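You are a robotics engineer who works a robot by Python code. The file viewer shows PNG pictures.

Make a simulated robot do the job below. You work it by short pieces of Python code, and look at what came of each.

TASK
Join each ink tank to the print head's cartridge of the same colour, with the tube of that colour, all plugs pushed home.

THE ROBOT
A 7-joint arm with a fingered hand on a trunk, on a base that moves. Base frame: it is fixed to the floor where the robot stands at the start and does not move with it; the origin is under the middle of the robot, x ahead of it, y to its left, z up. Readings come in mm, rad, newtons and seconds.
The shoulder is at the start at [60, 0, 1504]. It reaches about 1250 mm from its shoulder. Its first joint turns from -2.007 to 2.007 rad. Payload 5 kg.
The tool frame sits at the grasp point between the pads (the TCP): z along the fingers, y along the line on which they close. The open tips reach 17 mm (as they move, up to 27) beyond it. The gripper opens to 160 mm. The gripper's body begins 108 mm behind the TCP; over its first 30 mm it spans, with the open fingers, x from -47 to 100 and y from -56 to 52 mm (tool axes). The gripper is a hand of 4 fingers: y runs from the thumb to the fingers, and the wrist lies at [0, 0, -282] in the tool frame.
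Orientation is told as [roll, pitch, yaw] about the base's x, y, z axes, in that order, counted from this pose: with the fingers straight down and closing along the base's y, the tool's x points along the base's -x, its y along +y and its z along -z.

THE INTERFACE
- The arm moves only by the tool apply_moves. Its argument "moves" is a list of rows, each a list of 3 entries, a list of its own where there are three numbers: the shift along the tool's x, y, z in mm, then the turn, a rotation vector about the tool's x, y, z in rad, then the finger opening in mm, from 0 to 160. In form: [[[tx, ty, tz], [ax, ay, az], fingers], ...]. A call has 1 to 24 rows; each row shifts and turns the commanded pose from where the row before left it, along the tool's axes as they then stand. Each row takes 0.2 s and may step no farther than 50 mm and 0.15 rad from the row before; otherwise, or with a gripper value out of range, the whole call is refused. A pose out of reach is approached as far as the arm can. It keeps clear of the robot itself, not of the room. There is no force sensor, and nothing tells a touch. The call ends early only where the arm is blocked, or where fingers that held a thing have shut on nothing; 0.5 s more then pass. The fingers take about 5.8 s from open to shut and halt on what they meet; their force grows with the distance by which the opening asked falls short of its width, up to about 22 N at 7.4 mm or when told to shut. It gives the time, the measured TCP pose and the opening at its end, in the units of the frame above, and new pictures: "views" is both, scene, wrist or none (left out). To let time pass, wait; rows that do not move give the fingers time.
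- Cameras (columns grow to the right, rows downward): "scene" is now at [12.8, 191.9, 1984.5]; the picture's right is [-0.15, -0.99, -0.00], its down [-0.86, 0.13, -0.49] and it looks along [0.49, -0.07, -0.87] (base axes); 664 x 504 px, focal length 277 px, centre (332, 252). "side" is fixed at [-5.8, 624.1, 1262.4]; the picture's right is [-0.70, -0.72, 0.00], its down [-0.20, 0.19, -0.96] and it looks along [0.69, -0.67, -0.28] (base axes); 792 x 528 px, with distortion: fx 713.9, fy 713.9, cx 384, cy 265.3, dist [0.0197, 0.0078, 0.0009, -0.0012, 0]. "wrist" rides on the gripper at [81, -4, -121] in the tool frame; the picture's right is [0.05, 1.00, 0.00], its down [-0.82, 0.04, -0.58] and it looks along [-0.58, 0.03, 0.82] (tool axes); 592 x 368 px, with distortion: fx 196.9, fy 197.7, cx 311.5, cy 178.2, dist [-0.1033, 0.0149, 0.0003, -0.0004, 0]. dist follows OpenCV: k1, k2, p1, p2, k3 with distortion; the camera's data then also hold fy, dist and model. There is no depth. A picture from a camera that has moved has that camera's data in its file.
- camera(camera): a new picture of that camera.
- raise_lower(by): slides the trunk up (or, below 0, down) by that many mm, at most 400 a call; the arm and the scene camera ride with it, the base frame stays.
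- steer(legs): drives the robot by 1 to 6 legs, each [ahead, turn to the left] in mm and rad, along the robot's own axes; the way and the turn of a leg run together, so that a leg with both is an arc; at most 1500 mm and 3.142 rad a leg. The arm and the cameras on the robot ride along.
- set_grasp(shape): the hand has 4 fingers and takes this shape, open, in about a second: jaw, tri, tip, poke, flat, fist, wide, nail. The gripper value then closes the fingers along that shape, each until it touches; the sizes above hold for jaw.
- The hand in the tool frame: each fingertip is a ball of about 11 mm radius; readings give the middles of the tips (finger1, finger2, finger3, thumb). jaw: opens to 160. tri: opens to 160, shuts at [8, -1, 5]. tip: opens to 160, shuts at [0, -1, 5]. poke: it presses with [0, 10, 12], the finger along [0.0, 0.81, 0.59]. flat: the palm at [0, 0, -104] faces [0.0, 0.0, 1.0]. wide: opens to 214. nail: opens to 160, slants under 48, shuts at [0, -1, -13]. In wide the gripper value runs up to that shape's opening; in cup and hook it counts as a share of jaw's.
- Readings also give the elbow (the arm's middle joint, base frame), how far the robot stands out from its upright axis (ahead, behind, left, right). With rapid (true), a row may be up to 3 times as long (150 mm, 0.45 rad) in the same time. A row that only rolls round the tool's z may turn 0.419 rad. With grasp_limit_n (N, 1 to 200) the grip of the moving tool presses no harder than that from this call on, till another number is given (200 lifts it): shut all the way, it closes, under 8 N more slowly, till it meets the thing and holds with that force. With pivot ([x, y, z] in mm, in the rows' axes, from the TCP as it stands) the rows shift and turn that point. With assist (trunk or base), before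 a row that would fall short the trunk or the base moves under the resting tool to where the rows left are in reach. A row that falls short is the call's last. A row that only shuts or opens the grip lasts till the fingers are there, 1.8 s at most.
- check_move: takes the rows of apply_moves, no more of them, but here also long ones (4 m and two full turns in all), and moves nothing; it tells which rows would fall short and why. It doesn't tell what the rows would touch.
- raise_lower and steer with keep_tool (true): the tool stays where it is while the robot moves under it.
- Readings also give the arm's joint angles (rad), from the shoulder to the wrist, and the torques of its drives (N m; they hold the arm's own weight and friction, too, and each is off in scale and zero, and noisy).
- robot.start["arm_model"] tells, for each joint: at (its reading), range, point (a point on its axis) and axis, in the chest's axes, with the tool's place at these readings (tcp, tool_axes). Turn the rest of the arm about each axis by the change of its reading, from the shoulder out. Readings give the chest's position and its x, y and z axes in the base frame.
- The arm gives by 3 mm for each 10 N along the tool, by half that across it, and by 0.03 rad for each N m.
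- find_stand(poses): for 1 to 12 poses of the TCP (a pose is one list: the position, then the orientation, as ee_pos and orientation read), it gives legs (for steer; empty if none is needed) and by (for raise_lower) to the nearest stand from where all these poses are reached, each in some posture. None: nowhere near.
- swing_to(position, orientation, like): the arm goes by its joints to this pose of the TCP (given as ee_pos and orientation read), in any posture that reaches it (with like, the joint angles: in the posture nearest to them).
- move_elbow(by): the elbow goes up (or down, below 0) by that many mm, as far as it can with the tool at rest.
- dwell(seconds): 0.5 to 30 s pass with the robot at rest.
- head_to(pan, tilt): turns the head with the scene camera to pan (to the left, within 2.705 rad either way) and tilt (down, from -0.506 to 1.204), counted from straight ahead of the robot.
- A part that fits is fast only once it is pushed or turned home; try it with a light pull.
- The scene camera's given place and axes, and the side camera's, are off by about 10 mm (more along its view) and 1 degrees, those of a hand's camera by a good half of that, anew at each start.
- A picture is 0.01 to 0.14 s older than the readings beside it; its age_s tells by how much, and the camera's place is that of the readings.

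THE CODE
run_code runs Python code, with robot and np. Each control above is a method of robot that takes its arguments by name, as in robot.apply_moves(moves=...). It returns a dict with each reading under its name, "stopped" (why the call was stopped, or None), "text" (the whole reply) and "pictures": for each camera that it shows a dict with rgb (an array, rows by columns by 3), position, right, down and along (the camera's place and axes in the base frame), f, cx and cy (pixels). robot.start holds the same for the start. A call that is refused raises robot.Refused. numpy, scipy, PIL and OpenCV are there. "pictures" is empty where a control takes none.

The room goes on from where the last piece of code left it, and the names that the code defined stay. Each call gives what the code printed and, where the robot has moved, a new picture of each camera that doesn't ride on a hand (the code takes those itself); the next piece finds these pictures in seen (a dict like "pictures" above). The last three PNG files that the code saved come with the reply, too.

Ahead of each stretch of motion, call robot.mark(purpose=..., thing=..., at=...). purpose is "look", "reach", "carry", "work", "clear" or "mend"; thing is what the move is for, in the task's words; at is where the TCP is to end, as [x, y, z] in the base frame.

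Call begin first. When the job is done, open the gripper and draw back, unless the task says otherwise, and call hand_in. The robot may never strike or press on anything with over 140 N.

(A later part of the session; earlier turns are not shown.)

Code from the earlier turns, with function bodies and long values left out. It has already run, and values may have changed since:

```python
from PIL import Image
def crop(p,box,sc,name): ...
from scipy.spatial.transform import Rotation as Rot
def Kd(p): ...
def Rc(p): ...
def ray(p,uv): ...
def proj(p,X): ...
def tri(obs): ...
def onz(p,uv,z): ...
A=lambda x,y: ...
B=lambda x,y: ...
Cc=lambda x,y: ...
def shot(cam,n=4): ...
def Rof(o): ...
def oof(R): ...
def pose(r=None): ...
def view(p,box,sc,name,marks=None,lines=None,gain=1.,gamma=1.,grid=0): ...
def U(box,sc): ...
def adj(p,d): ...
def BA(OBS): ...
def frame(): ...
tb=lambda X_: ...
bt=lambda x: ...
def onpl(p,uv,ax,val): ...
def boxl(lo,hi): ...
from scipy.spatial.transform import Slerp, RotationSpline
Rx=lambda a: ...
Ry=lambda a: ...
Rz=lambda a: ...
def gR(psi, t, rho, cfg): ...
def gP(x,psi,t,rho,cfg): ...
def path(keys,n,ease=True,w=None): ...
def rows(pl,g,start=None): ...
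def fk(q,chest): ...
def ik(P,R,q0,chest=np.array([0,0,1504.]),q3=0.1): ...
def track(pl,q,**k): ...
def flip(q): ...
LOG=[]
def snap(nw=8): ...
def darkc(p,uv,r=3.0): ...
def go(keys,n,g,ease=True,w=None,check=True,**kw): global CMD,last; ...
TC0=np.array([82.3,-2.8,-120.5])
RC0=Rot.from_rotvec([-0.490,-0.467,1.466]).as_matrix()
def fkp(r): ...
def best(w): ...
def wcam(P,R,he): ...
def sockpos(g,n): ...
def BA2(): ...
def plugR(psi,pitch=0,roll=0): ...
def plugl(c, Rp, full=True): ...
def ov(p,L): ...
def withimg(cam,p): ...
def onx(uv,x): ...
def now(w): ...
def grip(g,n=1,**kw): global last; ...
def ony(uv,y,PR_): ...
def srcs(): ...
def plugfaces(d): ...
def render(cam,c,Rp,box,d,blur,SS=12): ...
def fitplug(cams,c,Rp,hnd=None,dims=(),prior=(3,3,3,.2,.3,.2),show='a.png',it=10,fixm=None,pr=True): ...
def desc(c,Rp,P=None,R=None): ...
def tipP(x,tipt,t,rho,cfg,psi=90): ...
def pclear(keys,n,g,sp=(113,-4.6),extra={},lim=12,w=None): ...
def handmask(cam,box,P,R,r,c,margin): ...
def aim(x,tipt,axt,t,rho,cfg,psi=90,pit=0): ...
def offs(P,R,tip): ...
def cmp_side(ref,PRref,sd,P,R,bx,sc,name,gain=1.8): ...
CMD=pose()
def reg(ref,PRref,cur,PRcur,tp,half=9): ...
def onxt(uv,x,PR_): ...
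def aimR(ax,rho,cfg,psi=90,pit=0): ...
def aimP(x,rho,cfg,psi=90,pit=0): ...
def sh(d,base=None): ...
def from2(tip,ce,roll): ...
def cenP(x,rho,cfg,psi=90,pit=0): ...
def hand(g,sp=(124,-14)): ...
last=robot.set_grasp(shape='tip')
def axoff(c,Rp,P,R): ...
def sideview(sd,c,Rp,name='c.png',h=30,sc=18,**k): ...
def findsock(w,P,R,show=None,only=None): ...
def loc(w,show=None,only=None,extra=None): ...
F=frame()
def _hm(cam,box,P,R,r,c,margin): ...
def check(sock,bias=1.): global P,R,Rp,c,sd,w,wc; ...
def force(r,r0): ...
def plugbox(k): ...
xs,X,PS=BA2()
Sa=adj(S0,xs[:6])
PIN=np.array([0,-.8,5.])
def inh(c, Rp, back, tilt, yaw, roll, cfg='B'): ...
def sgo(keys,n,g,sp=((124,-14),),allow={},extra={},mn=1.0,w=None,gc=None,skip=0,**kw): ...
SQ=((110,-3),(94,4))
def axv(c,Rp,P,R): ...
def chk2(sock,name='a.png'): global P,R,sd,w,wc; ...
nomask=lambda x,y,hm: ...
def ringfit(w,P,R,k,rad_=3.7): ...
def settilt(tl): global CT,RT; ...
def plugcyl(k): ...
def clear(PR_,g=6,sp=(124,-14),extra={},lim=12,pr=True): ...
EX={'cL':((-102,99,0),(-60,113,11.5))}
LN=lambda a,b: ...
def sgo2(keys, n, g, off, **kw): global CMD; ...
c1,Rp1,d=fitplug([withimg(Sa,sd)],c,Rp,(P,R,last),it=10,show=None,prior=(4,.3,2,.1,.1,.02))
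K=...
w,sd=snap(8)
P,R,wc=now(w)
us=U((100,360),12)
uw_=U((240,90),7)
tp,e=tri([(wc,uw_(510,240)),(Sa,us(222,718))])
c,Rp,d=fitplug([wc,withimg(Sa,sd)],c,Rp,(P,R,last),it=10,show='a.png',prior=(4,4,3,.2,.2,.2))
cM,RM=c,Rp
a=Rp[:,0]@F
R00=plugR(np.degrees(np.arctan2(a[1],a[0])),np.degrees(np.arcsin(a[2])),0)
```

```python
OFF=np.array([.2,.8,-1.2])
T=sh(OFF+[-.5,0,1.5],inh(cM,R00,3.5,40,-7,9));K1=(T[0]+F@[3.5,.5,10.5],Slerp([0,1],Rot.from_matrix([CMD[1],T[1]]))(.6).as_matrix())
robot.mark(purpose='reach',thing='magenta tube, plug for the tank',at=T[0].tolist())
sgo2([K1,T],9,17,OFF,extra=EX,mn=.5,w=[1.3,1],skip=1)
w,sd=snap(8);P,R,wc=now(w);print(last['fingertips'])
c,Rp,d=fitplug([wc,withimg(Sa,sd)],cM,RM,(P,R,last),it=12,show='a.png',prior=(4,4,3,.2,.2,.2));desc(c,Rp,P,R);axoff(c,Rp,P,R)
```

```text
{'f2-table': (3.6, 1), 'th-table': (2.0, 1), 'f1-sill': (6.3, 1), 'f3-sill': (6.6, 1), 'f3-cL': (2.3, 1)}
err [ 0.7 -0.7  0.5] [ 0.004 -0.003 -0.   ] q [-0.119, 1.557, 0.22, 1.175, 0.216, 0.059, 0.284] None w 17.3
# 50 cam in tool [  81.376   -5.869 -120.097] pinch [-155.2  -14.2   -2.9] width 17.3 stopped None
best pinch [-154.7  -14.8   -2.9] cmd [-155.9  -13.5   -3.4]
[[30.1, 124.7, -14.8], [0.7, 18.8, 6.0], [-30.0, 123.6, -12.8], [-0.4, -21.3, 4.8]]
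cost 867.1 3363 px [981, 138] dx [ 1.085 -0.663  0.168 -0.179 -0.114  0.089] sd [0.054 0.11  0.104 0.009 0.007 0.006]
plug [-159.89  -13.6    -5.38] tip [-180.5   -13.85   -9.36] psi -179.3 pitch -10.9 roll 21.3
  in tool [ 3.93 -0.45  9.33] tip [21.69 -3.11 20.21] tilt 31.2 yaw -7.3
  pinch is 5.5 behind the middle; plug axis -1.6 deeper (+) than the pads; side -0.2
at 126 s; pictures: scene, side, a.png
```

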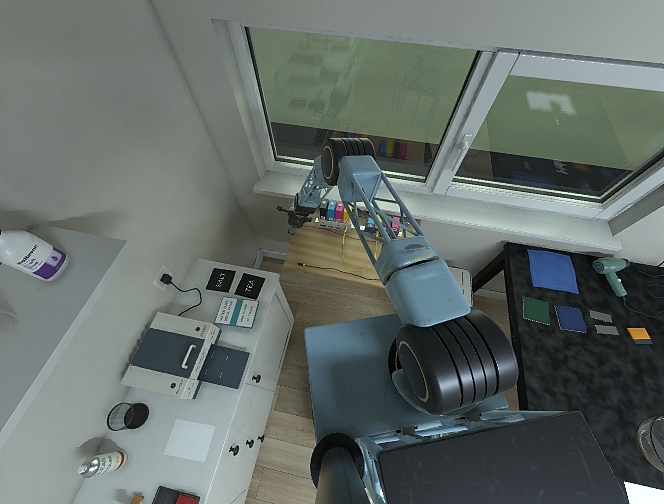

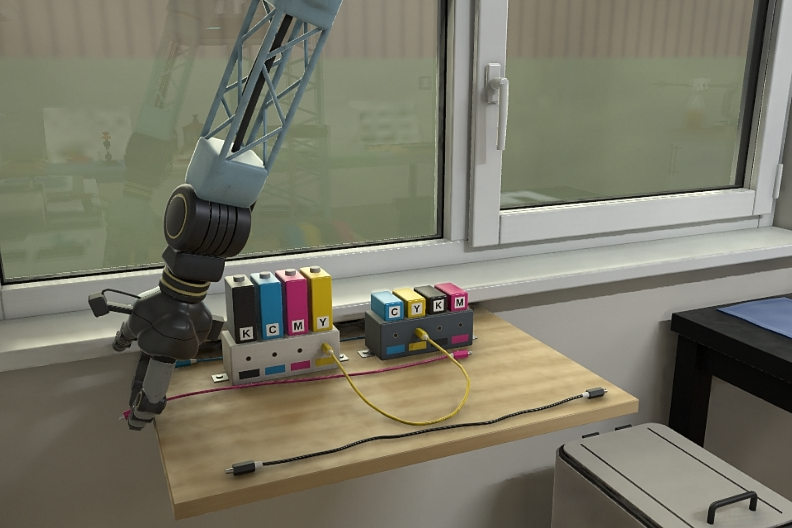

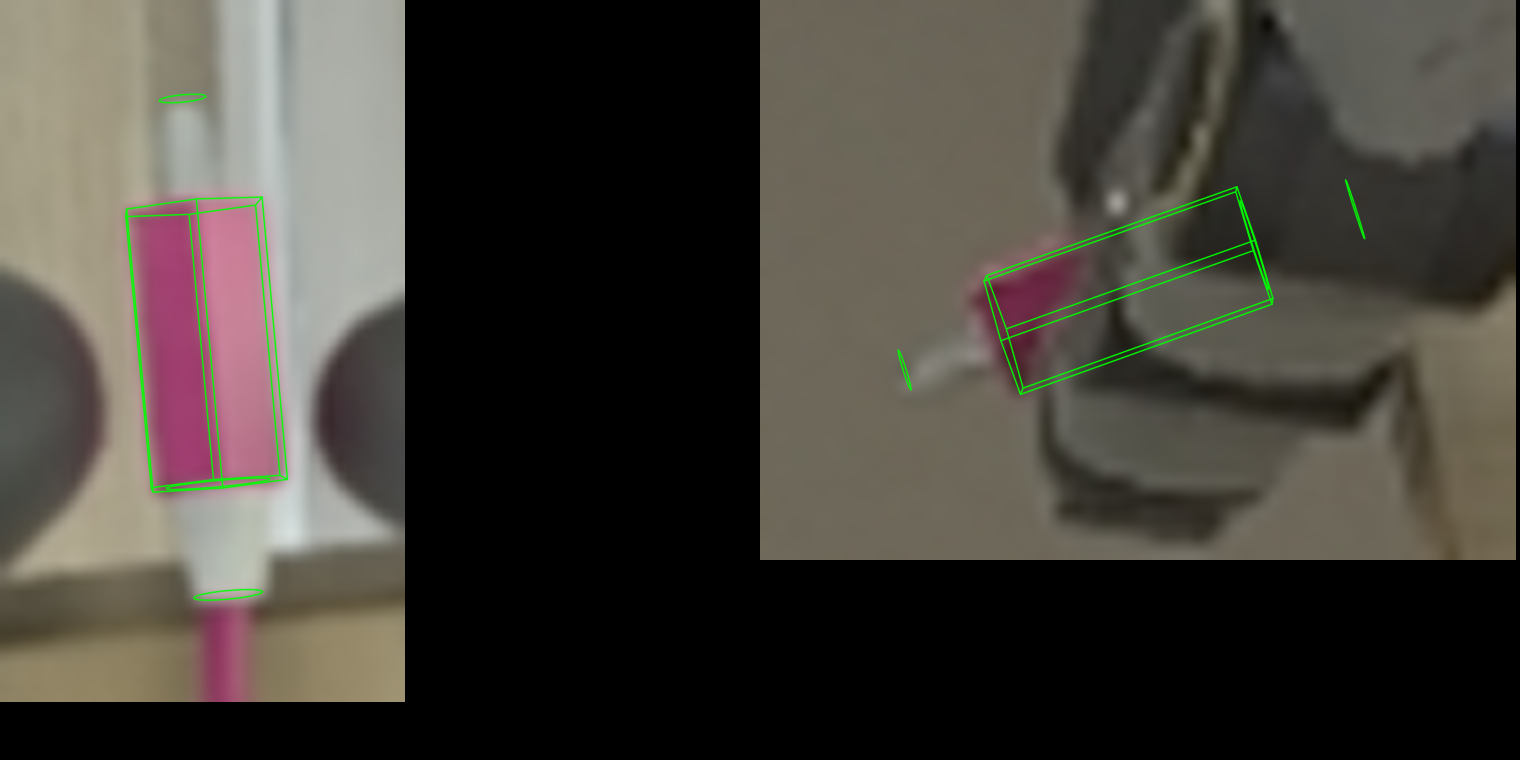

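```python
c,Rp,d=fitplug([wc,withimg(Sa,sd)],cM,RM,(P,R,last),it=12,show=None,prior=(4,4,1,.2,.004,.2));desc(c,Rp,P,R);axoff(c,Rp,P,R)
b_,o_,s_=axv(c,Rp,P,R);assert abs(o_)<1.6 and 3<b_<7
grip(7.5)
w,sd=snap(8);P,R,wc=now(w)
a=R.T@Rp[:,0];a[1]=0;a/=np.linalg.norm(a);Rn=Rot.align_vectors([R@a],[Rp[:,0]])[0].as_matrix()@Rp
c,Rp,d=fitplug([wc,withimg(Sa,sd)],P+R@(PIN+5*a+[0,.8,0]),Rn,(P,R,last),it=10,show='a.png',prior=(4,4,1,.2,.004,.2));desc(c,Rp,P,R);axoff(c,Rp,P,R)
Image.fromarray(np.vstack([view(withimg(Sa,LOG[i][1]),(110,392,210,426),14,None,gamma=.8,marks=[us(222,718)]) for i in(49,50,51)])).save('b.png')
```

```text
cost 946.0 3321 px [978, 127] dx [ 0.672 -0.622  0.146 -0.166 -0.006  0.004] sd [0.049 0.129 0.123 0.01  0.004 0.004]
plug [-159.5   -13.65   -5.25] tip [-179.39  -13.33  -11.95] psi 179.1 pitch -18.6 roll 20.8
  in tool [ 3.61 -0.45  9.06] tip [19.72 -3.   22.29] tilt 39.1 yaw -7.0
  pinch is 5.3 behind the middle; plug axis -0.8 deeper (+) than the pads; side -0.2
w 10.7 None [[30.2, 98.4, 3.0], [0.7, 13.8, 6.5], [-30.5, 106.3, -1.7], [-0.3, -15.8, 4.0]] [3.85, -52.02, 7.72, -8.0, -0.67, -1.03, -0.55]
# 51 cam in tool [  79.089   -5.349 -119.699] pinch [-157.8  -14.7   -1.8] width 10.7 stopped None
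best pinch [-156.2  -14.8   -2. ] cmd [-155.9  -13.5   -3.4]
cost 806.4 2685 px [772, 121] dx [-0.513  0.025  0.383 -0.102 -0.001  0.079] sd [0.046 0.091 0.125 0.012 0.004 0.004]
plug [-160.47  -13.33   -2.87] tip [-180.62  -12.03   -8.64] psi 176.3 pitch -16.0 roll 14.6
  in tool [3.68 0.18 7.59] tip [20.36 -1.27 20.26] tilt 37.1 yaw -4.0
  pinch is 4.4 behind the middle; plug axis 0.2 deeper (+) than the pads; side 0.2
at 127 s; pictures: scene, side, a.png, b.png
```

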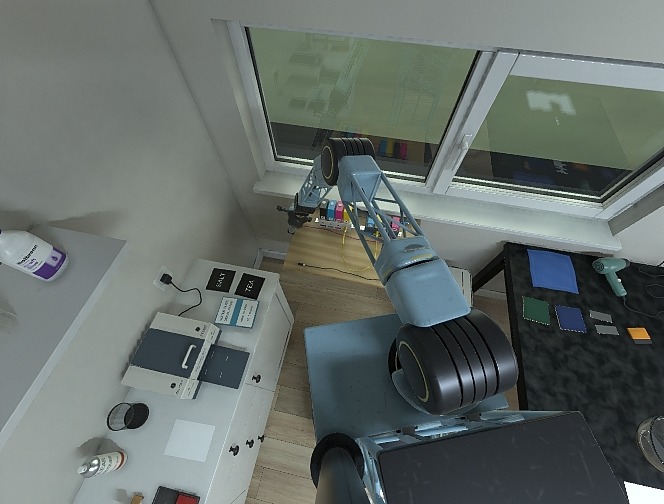

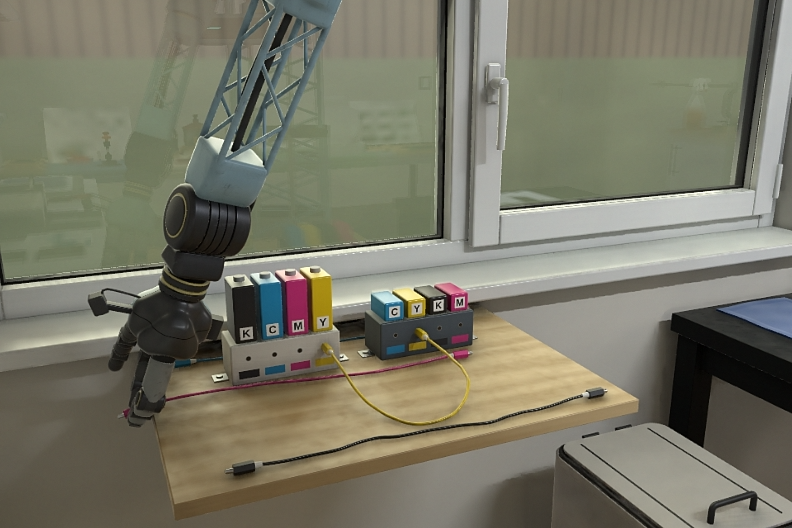

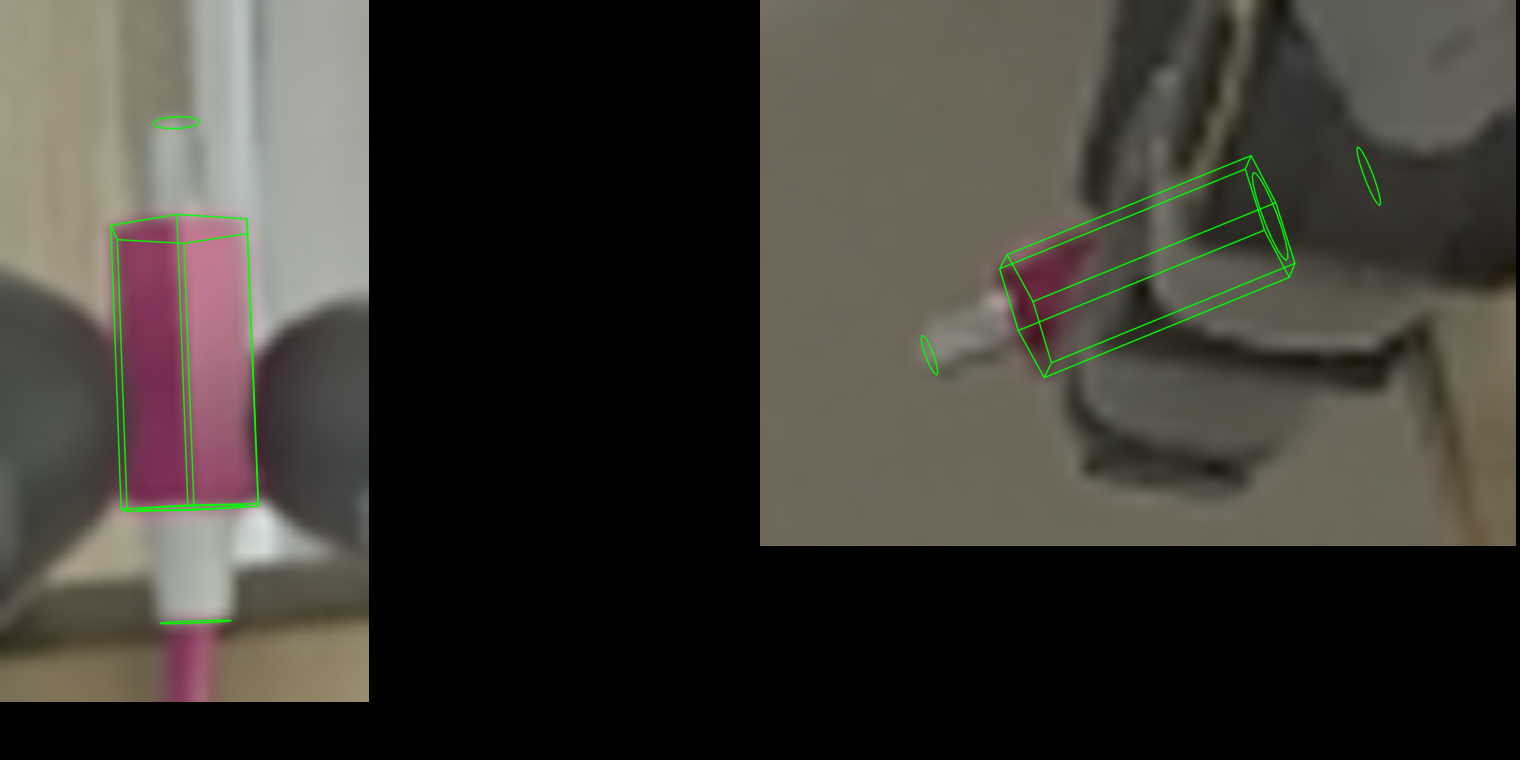

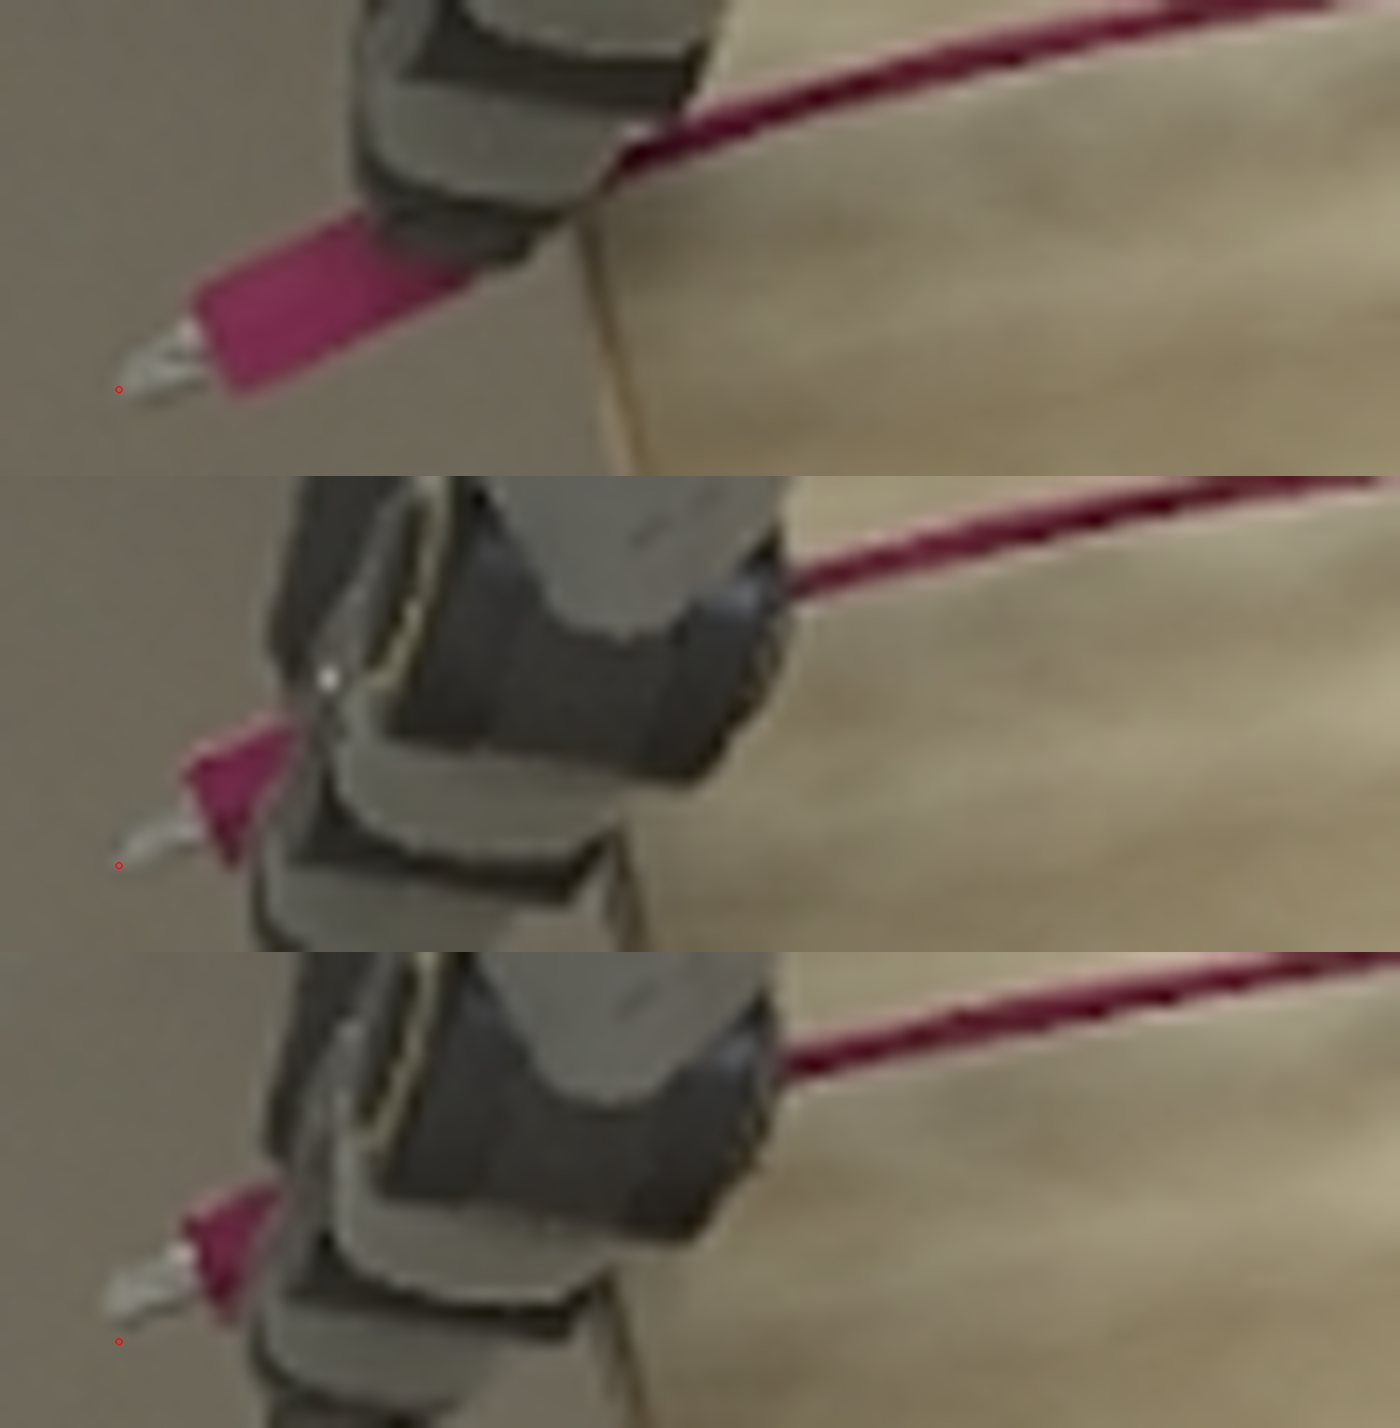

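```python
CT=R.T@(c-P);RT=R.T@Rp
K=[cenP([-160,-20,18],13,'B',178,-14),cenP([-140,-65,32],17,'B',187,-10),cenP([-85,-118,34],20,'B',192,-4),cenP([-10,-125,38],22,'B',168),cenP([50,-85,44],24,'B',125)]
robot.mark(purpose='carry',thing='magenta tube, plug for the tank',at=aimP(tb(X['tM']),18,'B')[0].tolist())
sgo(K,22,7.5,sp=SQ,gc=11,extra=EX,skip=2,mn=3)
w,sd=snap(8);P,R,wc=loc(w,'c.png');print(last['fingertips'])
sd=shot('side',8);sd['r']=w['r']
c,Rp,d=fitplug([wc,withimg(Sa,sd)],P+R@CT,R@RT,(P,R,last),it=10,show='a.png');desc(c,Rp,P,R);axoff(c,Rp,P,R)
view(withimg(Sa,sd),(130,260,660,520),3,'b.png',gamma=.8);
```

```text
{'f3-tankbase': (7.9, 8), 'f3-plugtY': (9.4, 17)}
err [-0.9 -1.3  2.3] [-0.002  0.002  0.003] q [0.403, 1.716, 0.693, 1.836, 0.344, -1.285, 0.213] None w 10.6
# 52 cam in tool [  79.063   -4.16  -121.001] pinch [ 50.7 -90.5  45.6] width 10.6 stopped None
loc [-0.205  0.518  0.065  0.     0.    -0.001] {'tK': [-0.05, 0.12], 'tC': [-0.01, -0.04], 'tM': [0.08, -0.13]}
[[30.2, 95.0, 5.5], [-0.1, 15.1, 5.2], [-30.1, 102.6, 2.0], [0.1, -16.6, 4.4]]
cost 503.0 2490 px [796, 32] dx [-0.057 -0.179 -0.289 -0.015 -0.014  0.004] sd [0.05  0.108 0.164 0.01  0.008 0.005]
plug [ 49.26 -86.53  45.34] tip [ 37.18 -69.35  45.74] psi 125.1 pitch 1.1 roll 0.3
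  in tool [3.44 0.22 7.82] tip [20.3  -1.17 20.26] tilt 36.3 yaw -3.8
  pinch is 4.4 behind the middle; plug axis -0.2 deeper (+) than the pads; side -0.0
at 133 s; pictures: scene, side, c.png, a.png, b.png
```

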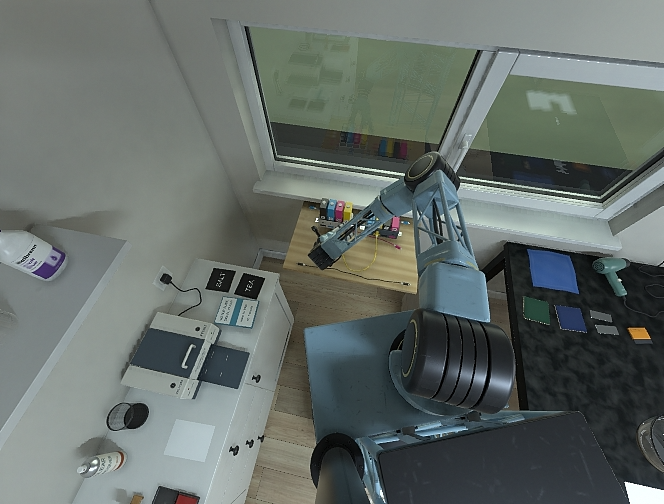

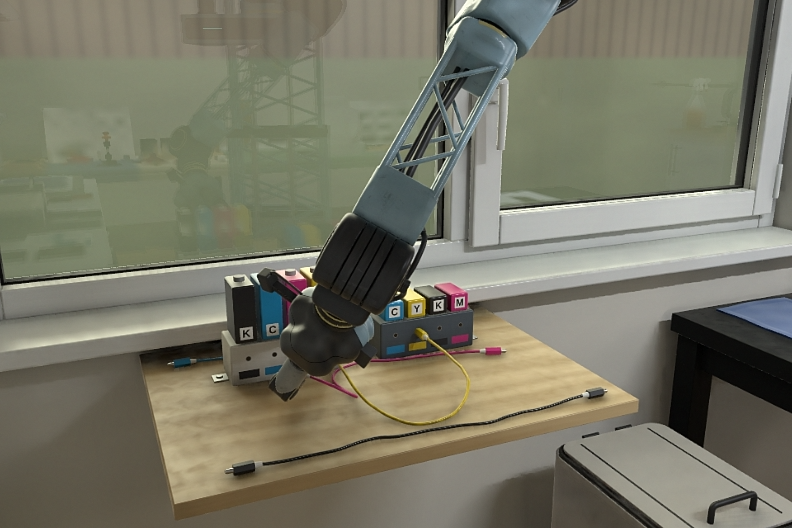

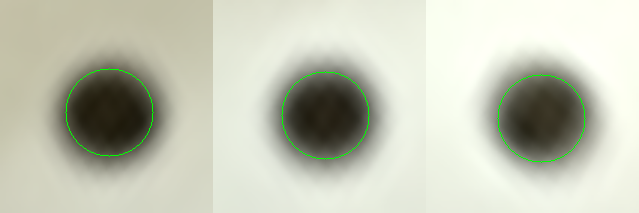

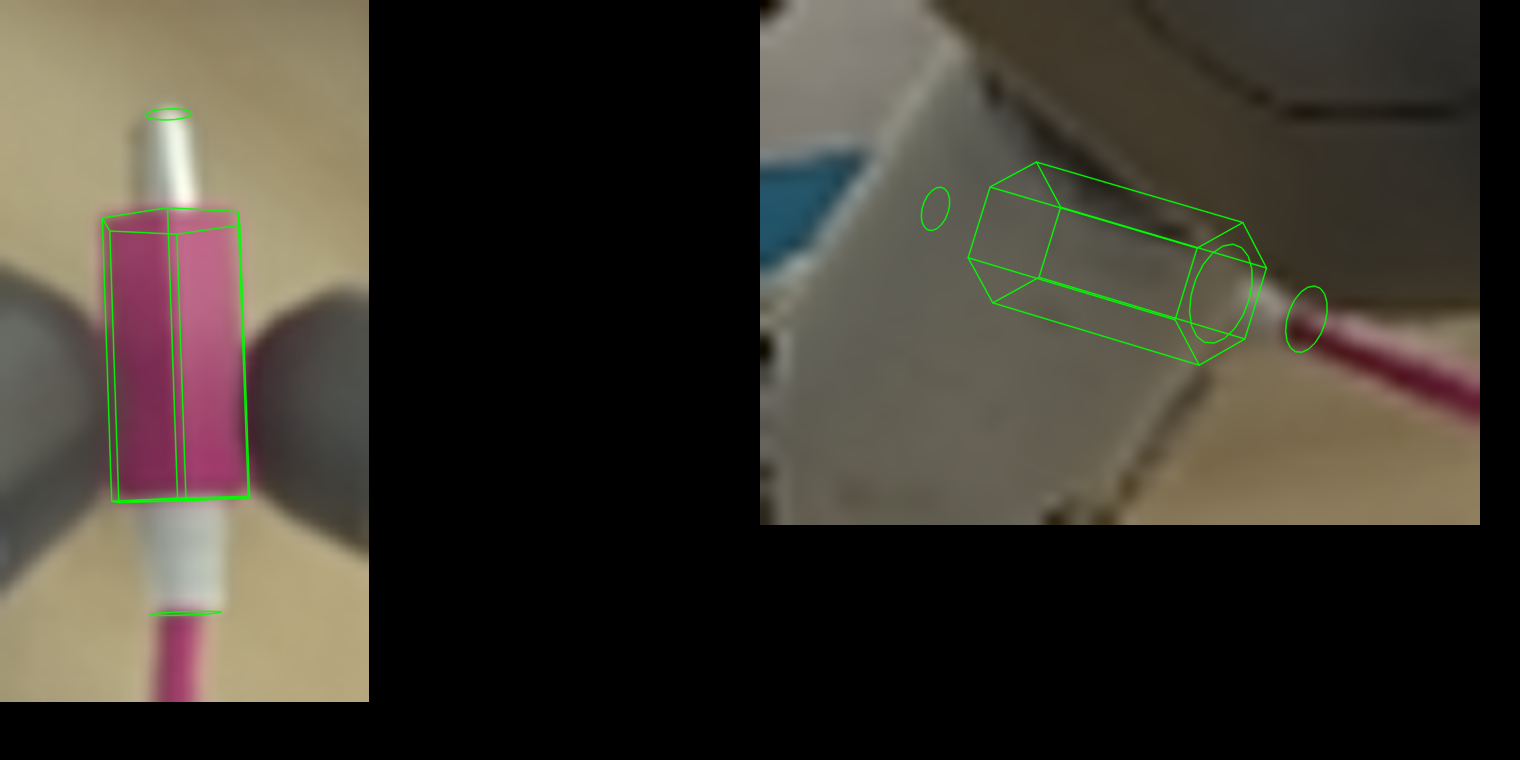

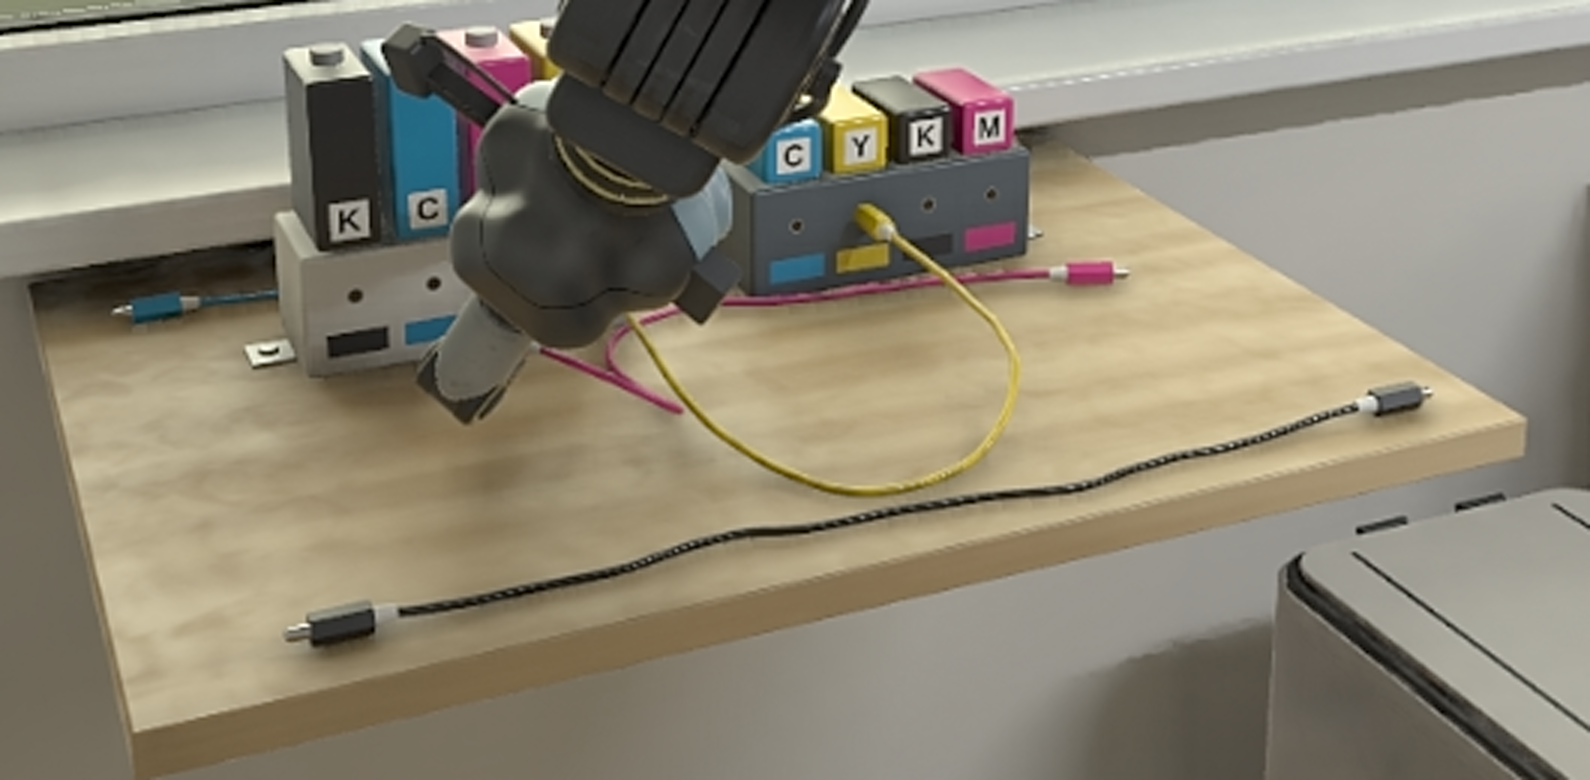

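```python
view(wc,(0,0,592,368),2.6,'a.png',gamma=.8);view(withimg(Sa,sd),(290,340,420,420),11,'b.png',gamma=.8)
sc_=shot('scene',6);view(sc_,(280,195,430,300),9,'c.png',gamma=.8);
```

```text
at 133 s; pictures: a.png, b.png, c.png
```

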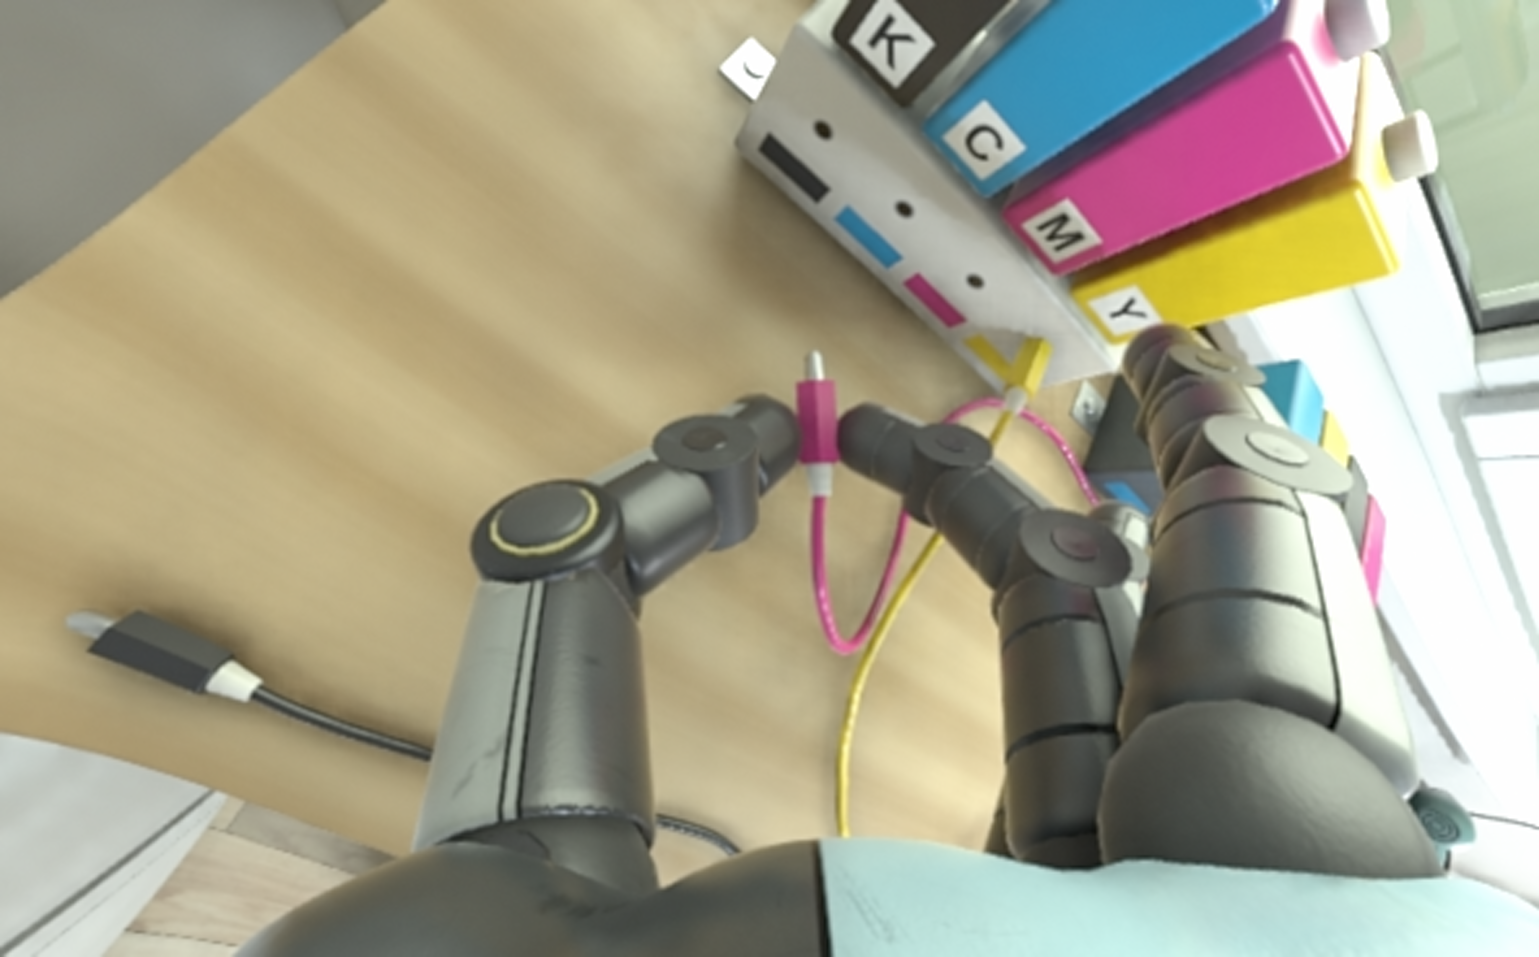

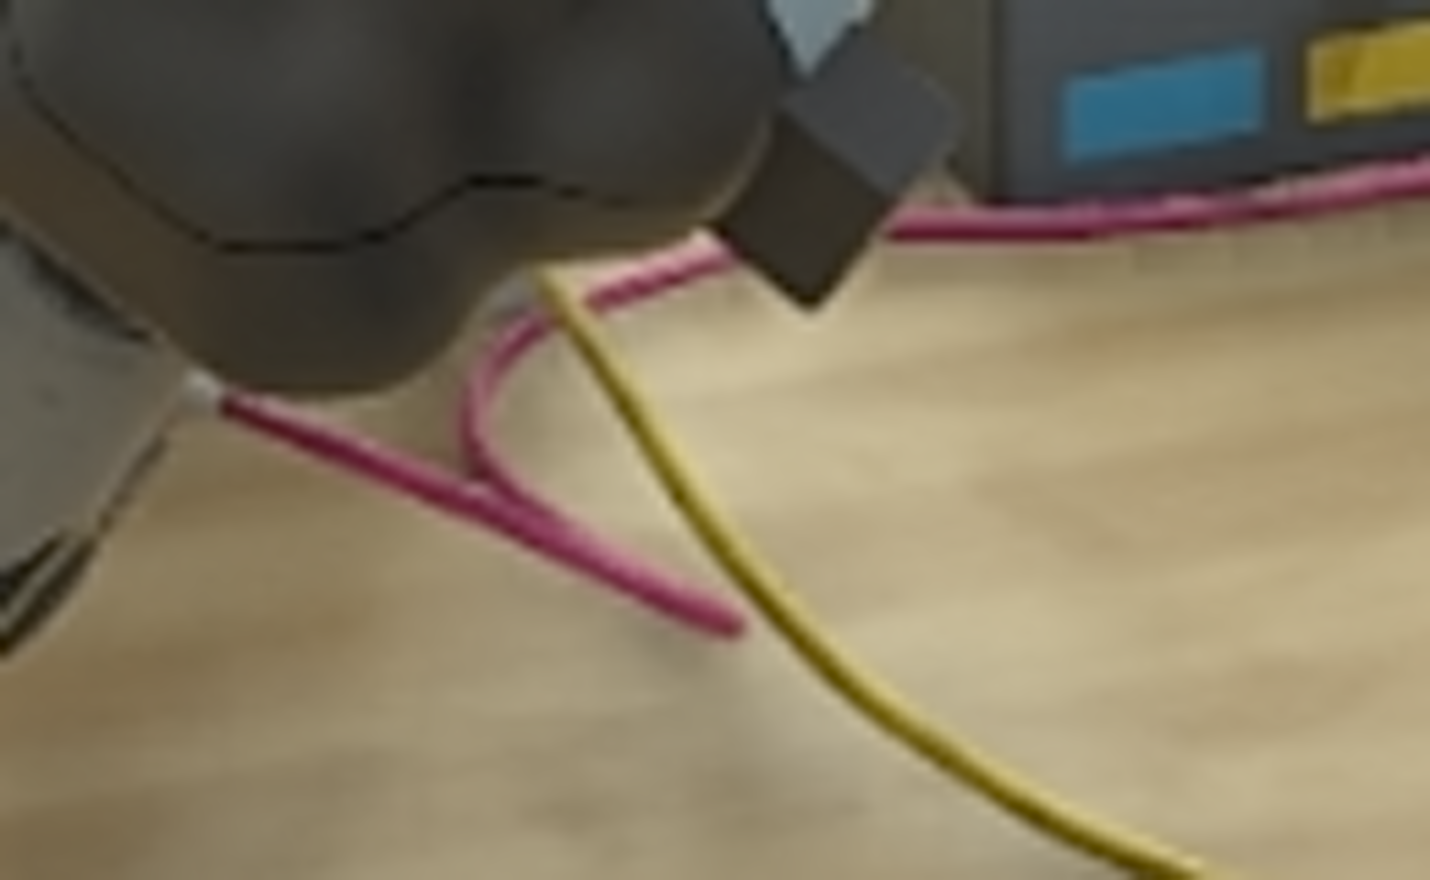

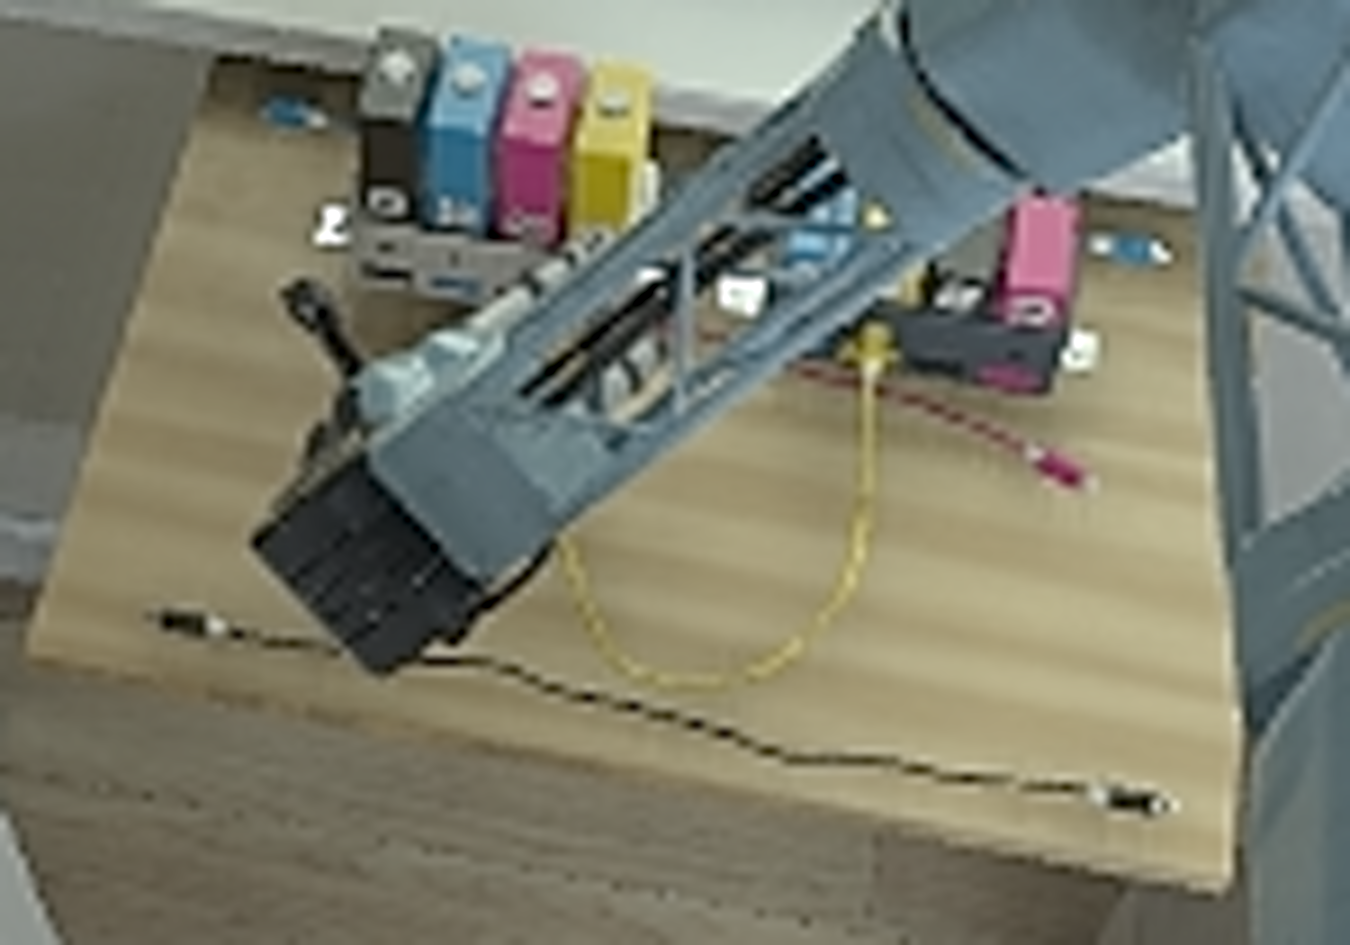

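```python
CT=R.T@(c-P);RT=R.T@Rp;S=tb(X['tM'])
OFF=offs(P,R,CT+21*RT[:,0]);print(OFF)
K=[aimP(S+[-8,-38,3]+OFF,21,'B',100),aimP(S+[0,-14,0]+OFF,19,'B')]
for rho in(15,17,19,21):clear(aimP(S+[0,9.7,0],rho,'B'),11,(94,4),lim=9)
sgo(K,9,3.5,sp=SQ,gc=11,mn=3)
w,sd=snap(12);P,R,wc=loc(w,'c.png');print(last['fingertips'])
sd=shot('side',8);sd['r']=w['r']
print('unmoved',tb(P+R@(CT+21*RT[:,0]))-S)
c,Rp,d=fitplug([wc,withimg(Sa,sd)],P+R@CT,R@RT,(P,R,last),it=10,show='a.png');desc(c,Rp,P,R);axoff(c,Rp,P,R);print(S)
view(wc,(250,90,390,200),10,'b.png',gamma=.8,marks=proj(wc,[X[k] for k in ('tK','tC','tM')]));
```

```text
[ 0.887  1.563 -1.728]
{'f2-tankbase': 5.0, 'th-tankbase': 1.9, 'f2-plugtY': 3.9}
{'f2-tankbase': 5.0, 'th-tankbase': 1.9, 'f1-tanks': 8.3, 'f2-plugtY': 4.4}
{'f2-tankbase': 5.0, 'th-tankbase': 1.9, 'f1-tanks': 7.2, 'f2-plugtY': 5.0}
{'f2-tankbase': 5.0, 'th-tankbase': 1.9, 'f1-tanks': 5.8, 'f2-plugtY': 5.6}
{'f2-plugtY': (7.8, 8)}
err [1.3 0.3 1.2] [-0.002  0.002 -0.004] q [0.405, 1.829, 0.909, 1.583, 0.672, -1.45, 0.347] None w 10.2
# 53 cam in tool [  79.027   -5.762 -122.418] pinch [ 76.8 -37.3  39. ] width 10.2 stopped None
loc [ 0.156 -0.285  0.866 -0.     0.     0.   ] {'tK': [-0.04, 0.03], 'tC': [-0.05, -0.07], 'tM': [0.12, 0.04]}
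[[29.5, 95.4, 3.7], [0.2, 13.7, 5.8], [-29.5, 101.6, 1.4], [-0.6, -15.7, 2.9]]
unmoved [  0.676 -13.566  -0.198]
cost 242.3 2454 px [755, 61] dx [-0.07   0.509 -0.136  0.112 -0.01  -0.005] sd [0.041 0.108 0.173 0.016 0.007 0.005]
plug [ 76.08 -34.42  39.36] tip [ 76.15 -13.42  39.59] psi 89.8 pitch 0.6 roll 11.6
  in tool [ 3.4  -0.29  7.69] tip [20.36 -1.5  20.02] tilt 36.0 yaw -3.3
  pinch is 4.3 behind the middle; plug axis -0.1 deeper (+) than the pads; side -0.3
[75.863  0.214 39.681]
at 135 s; pictures: scene, side, c.png, a.png, b.png
```

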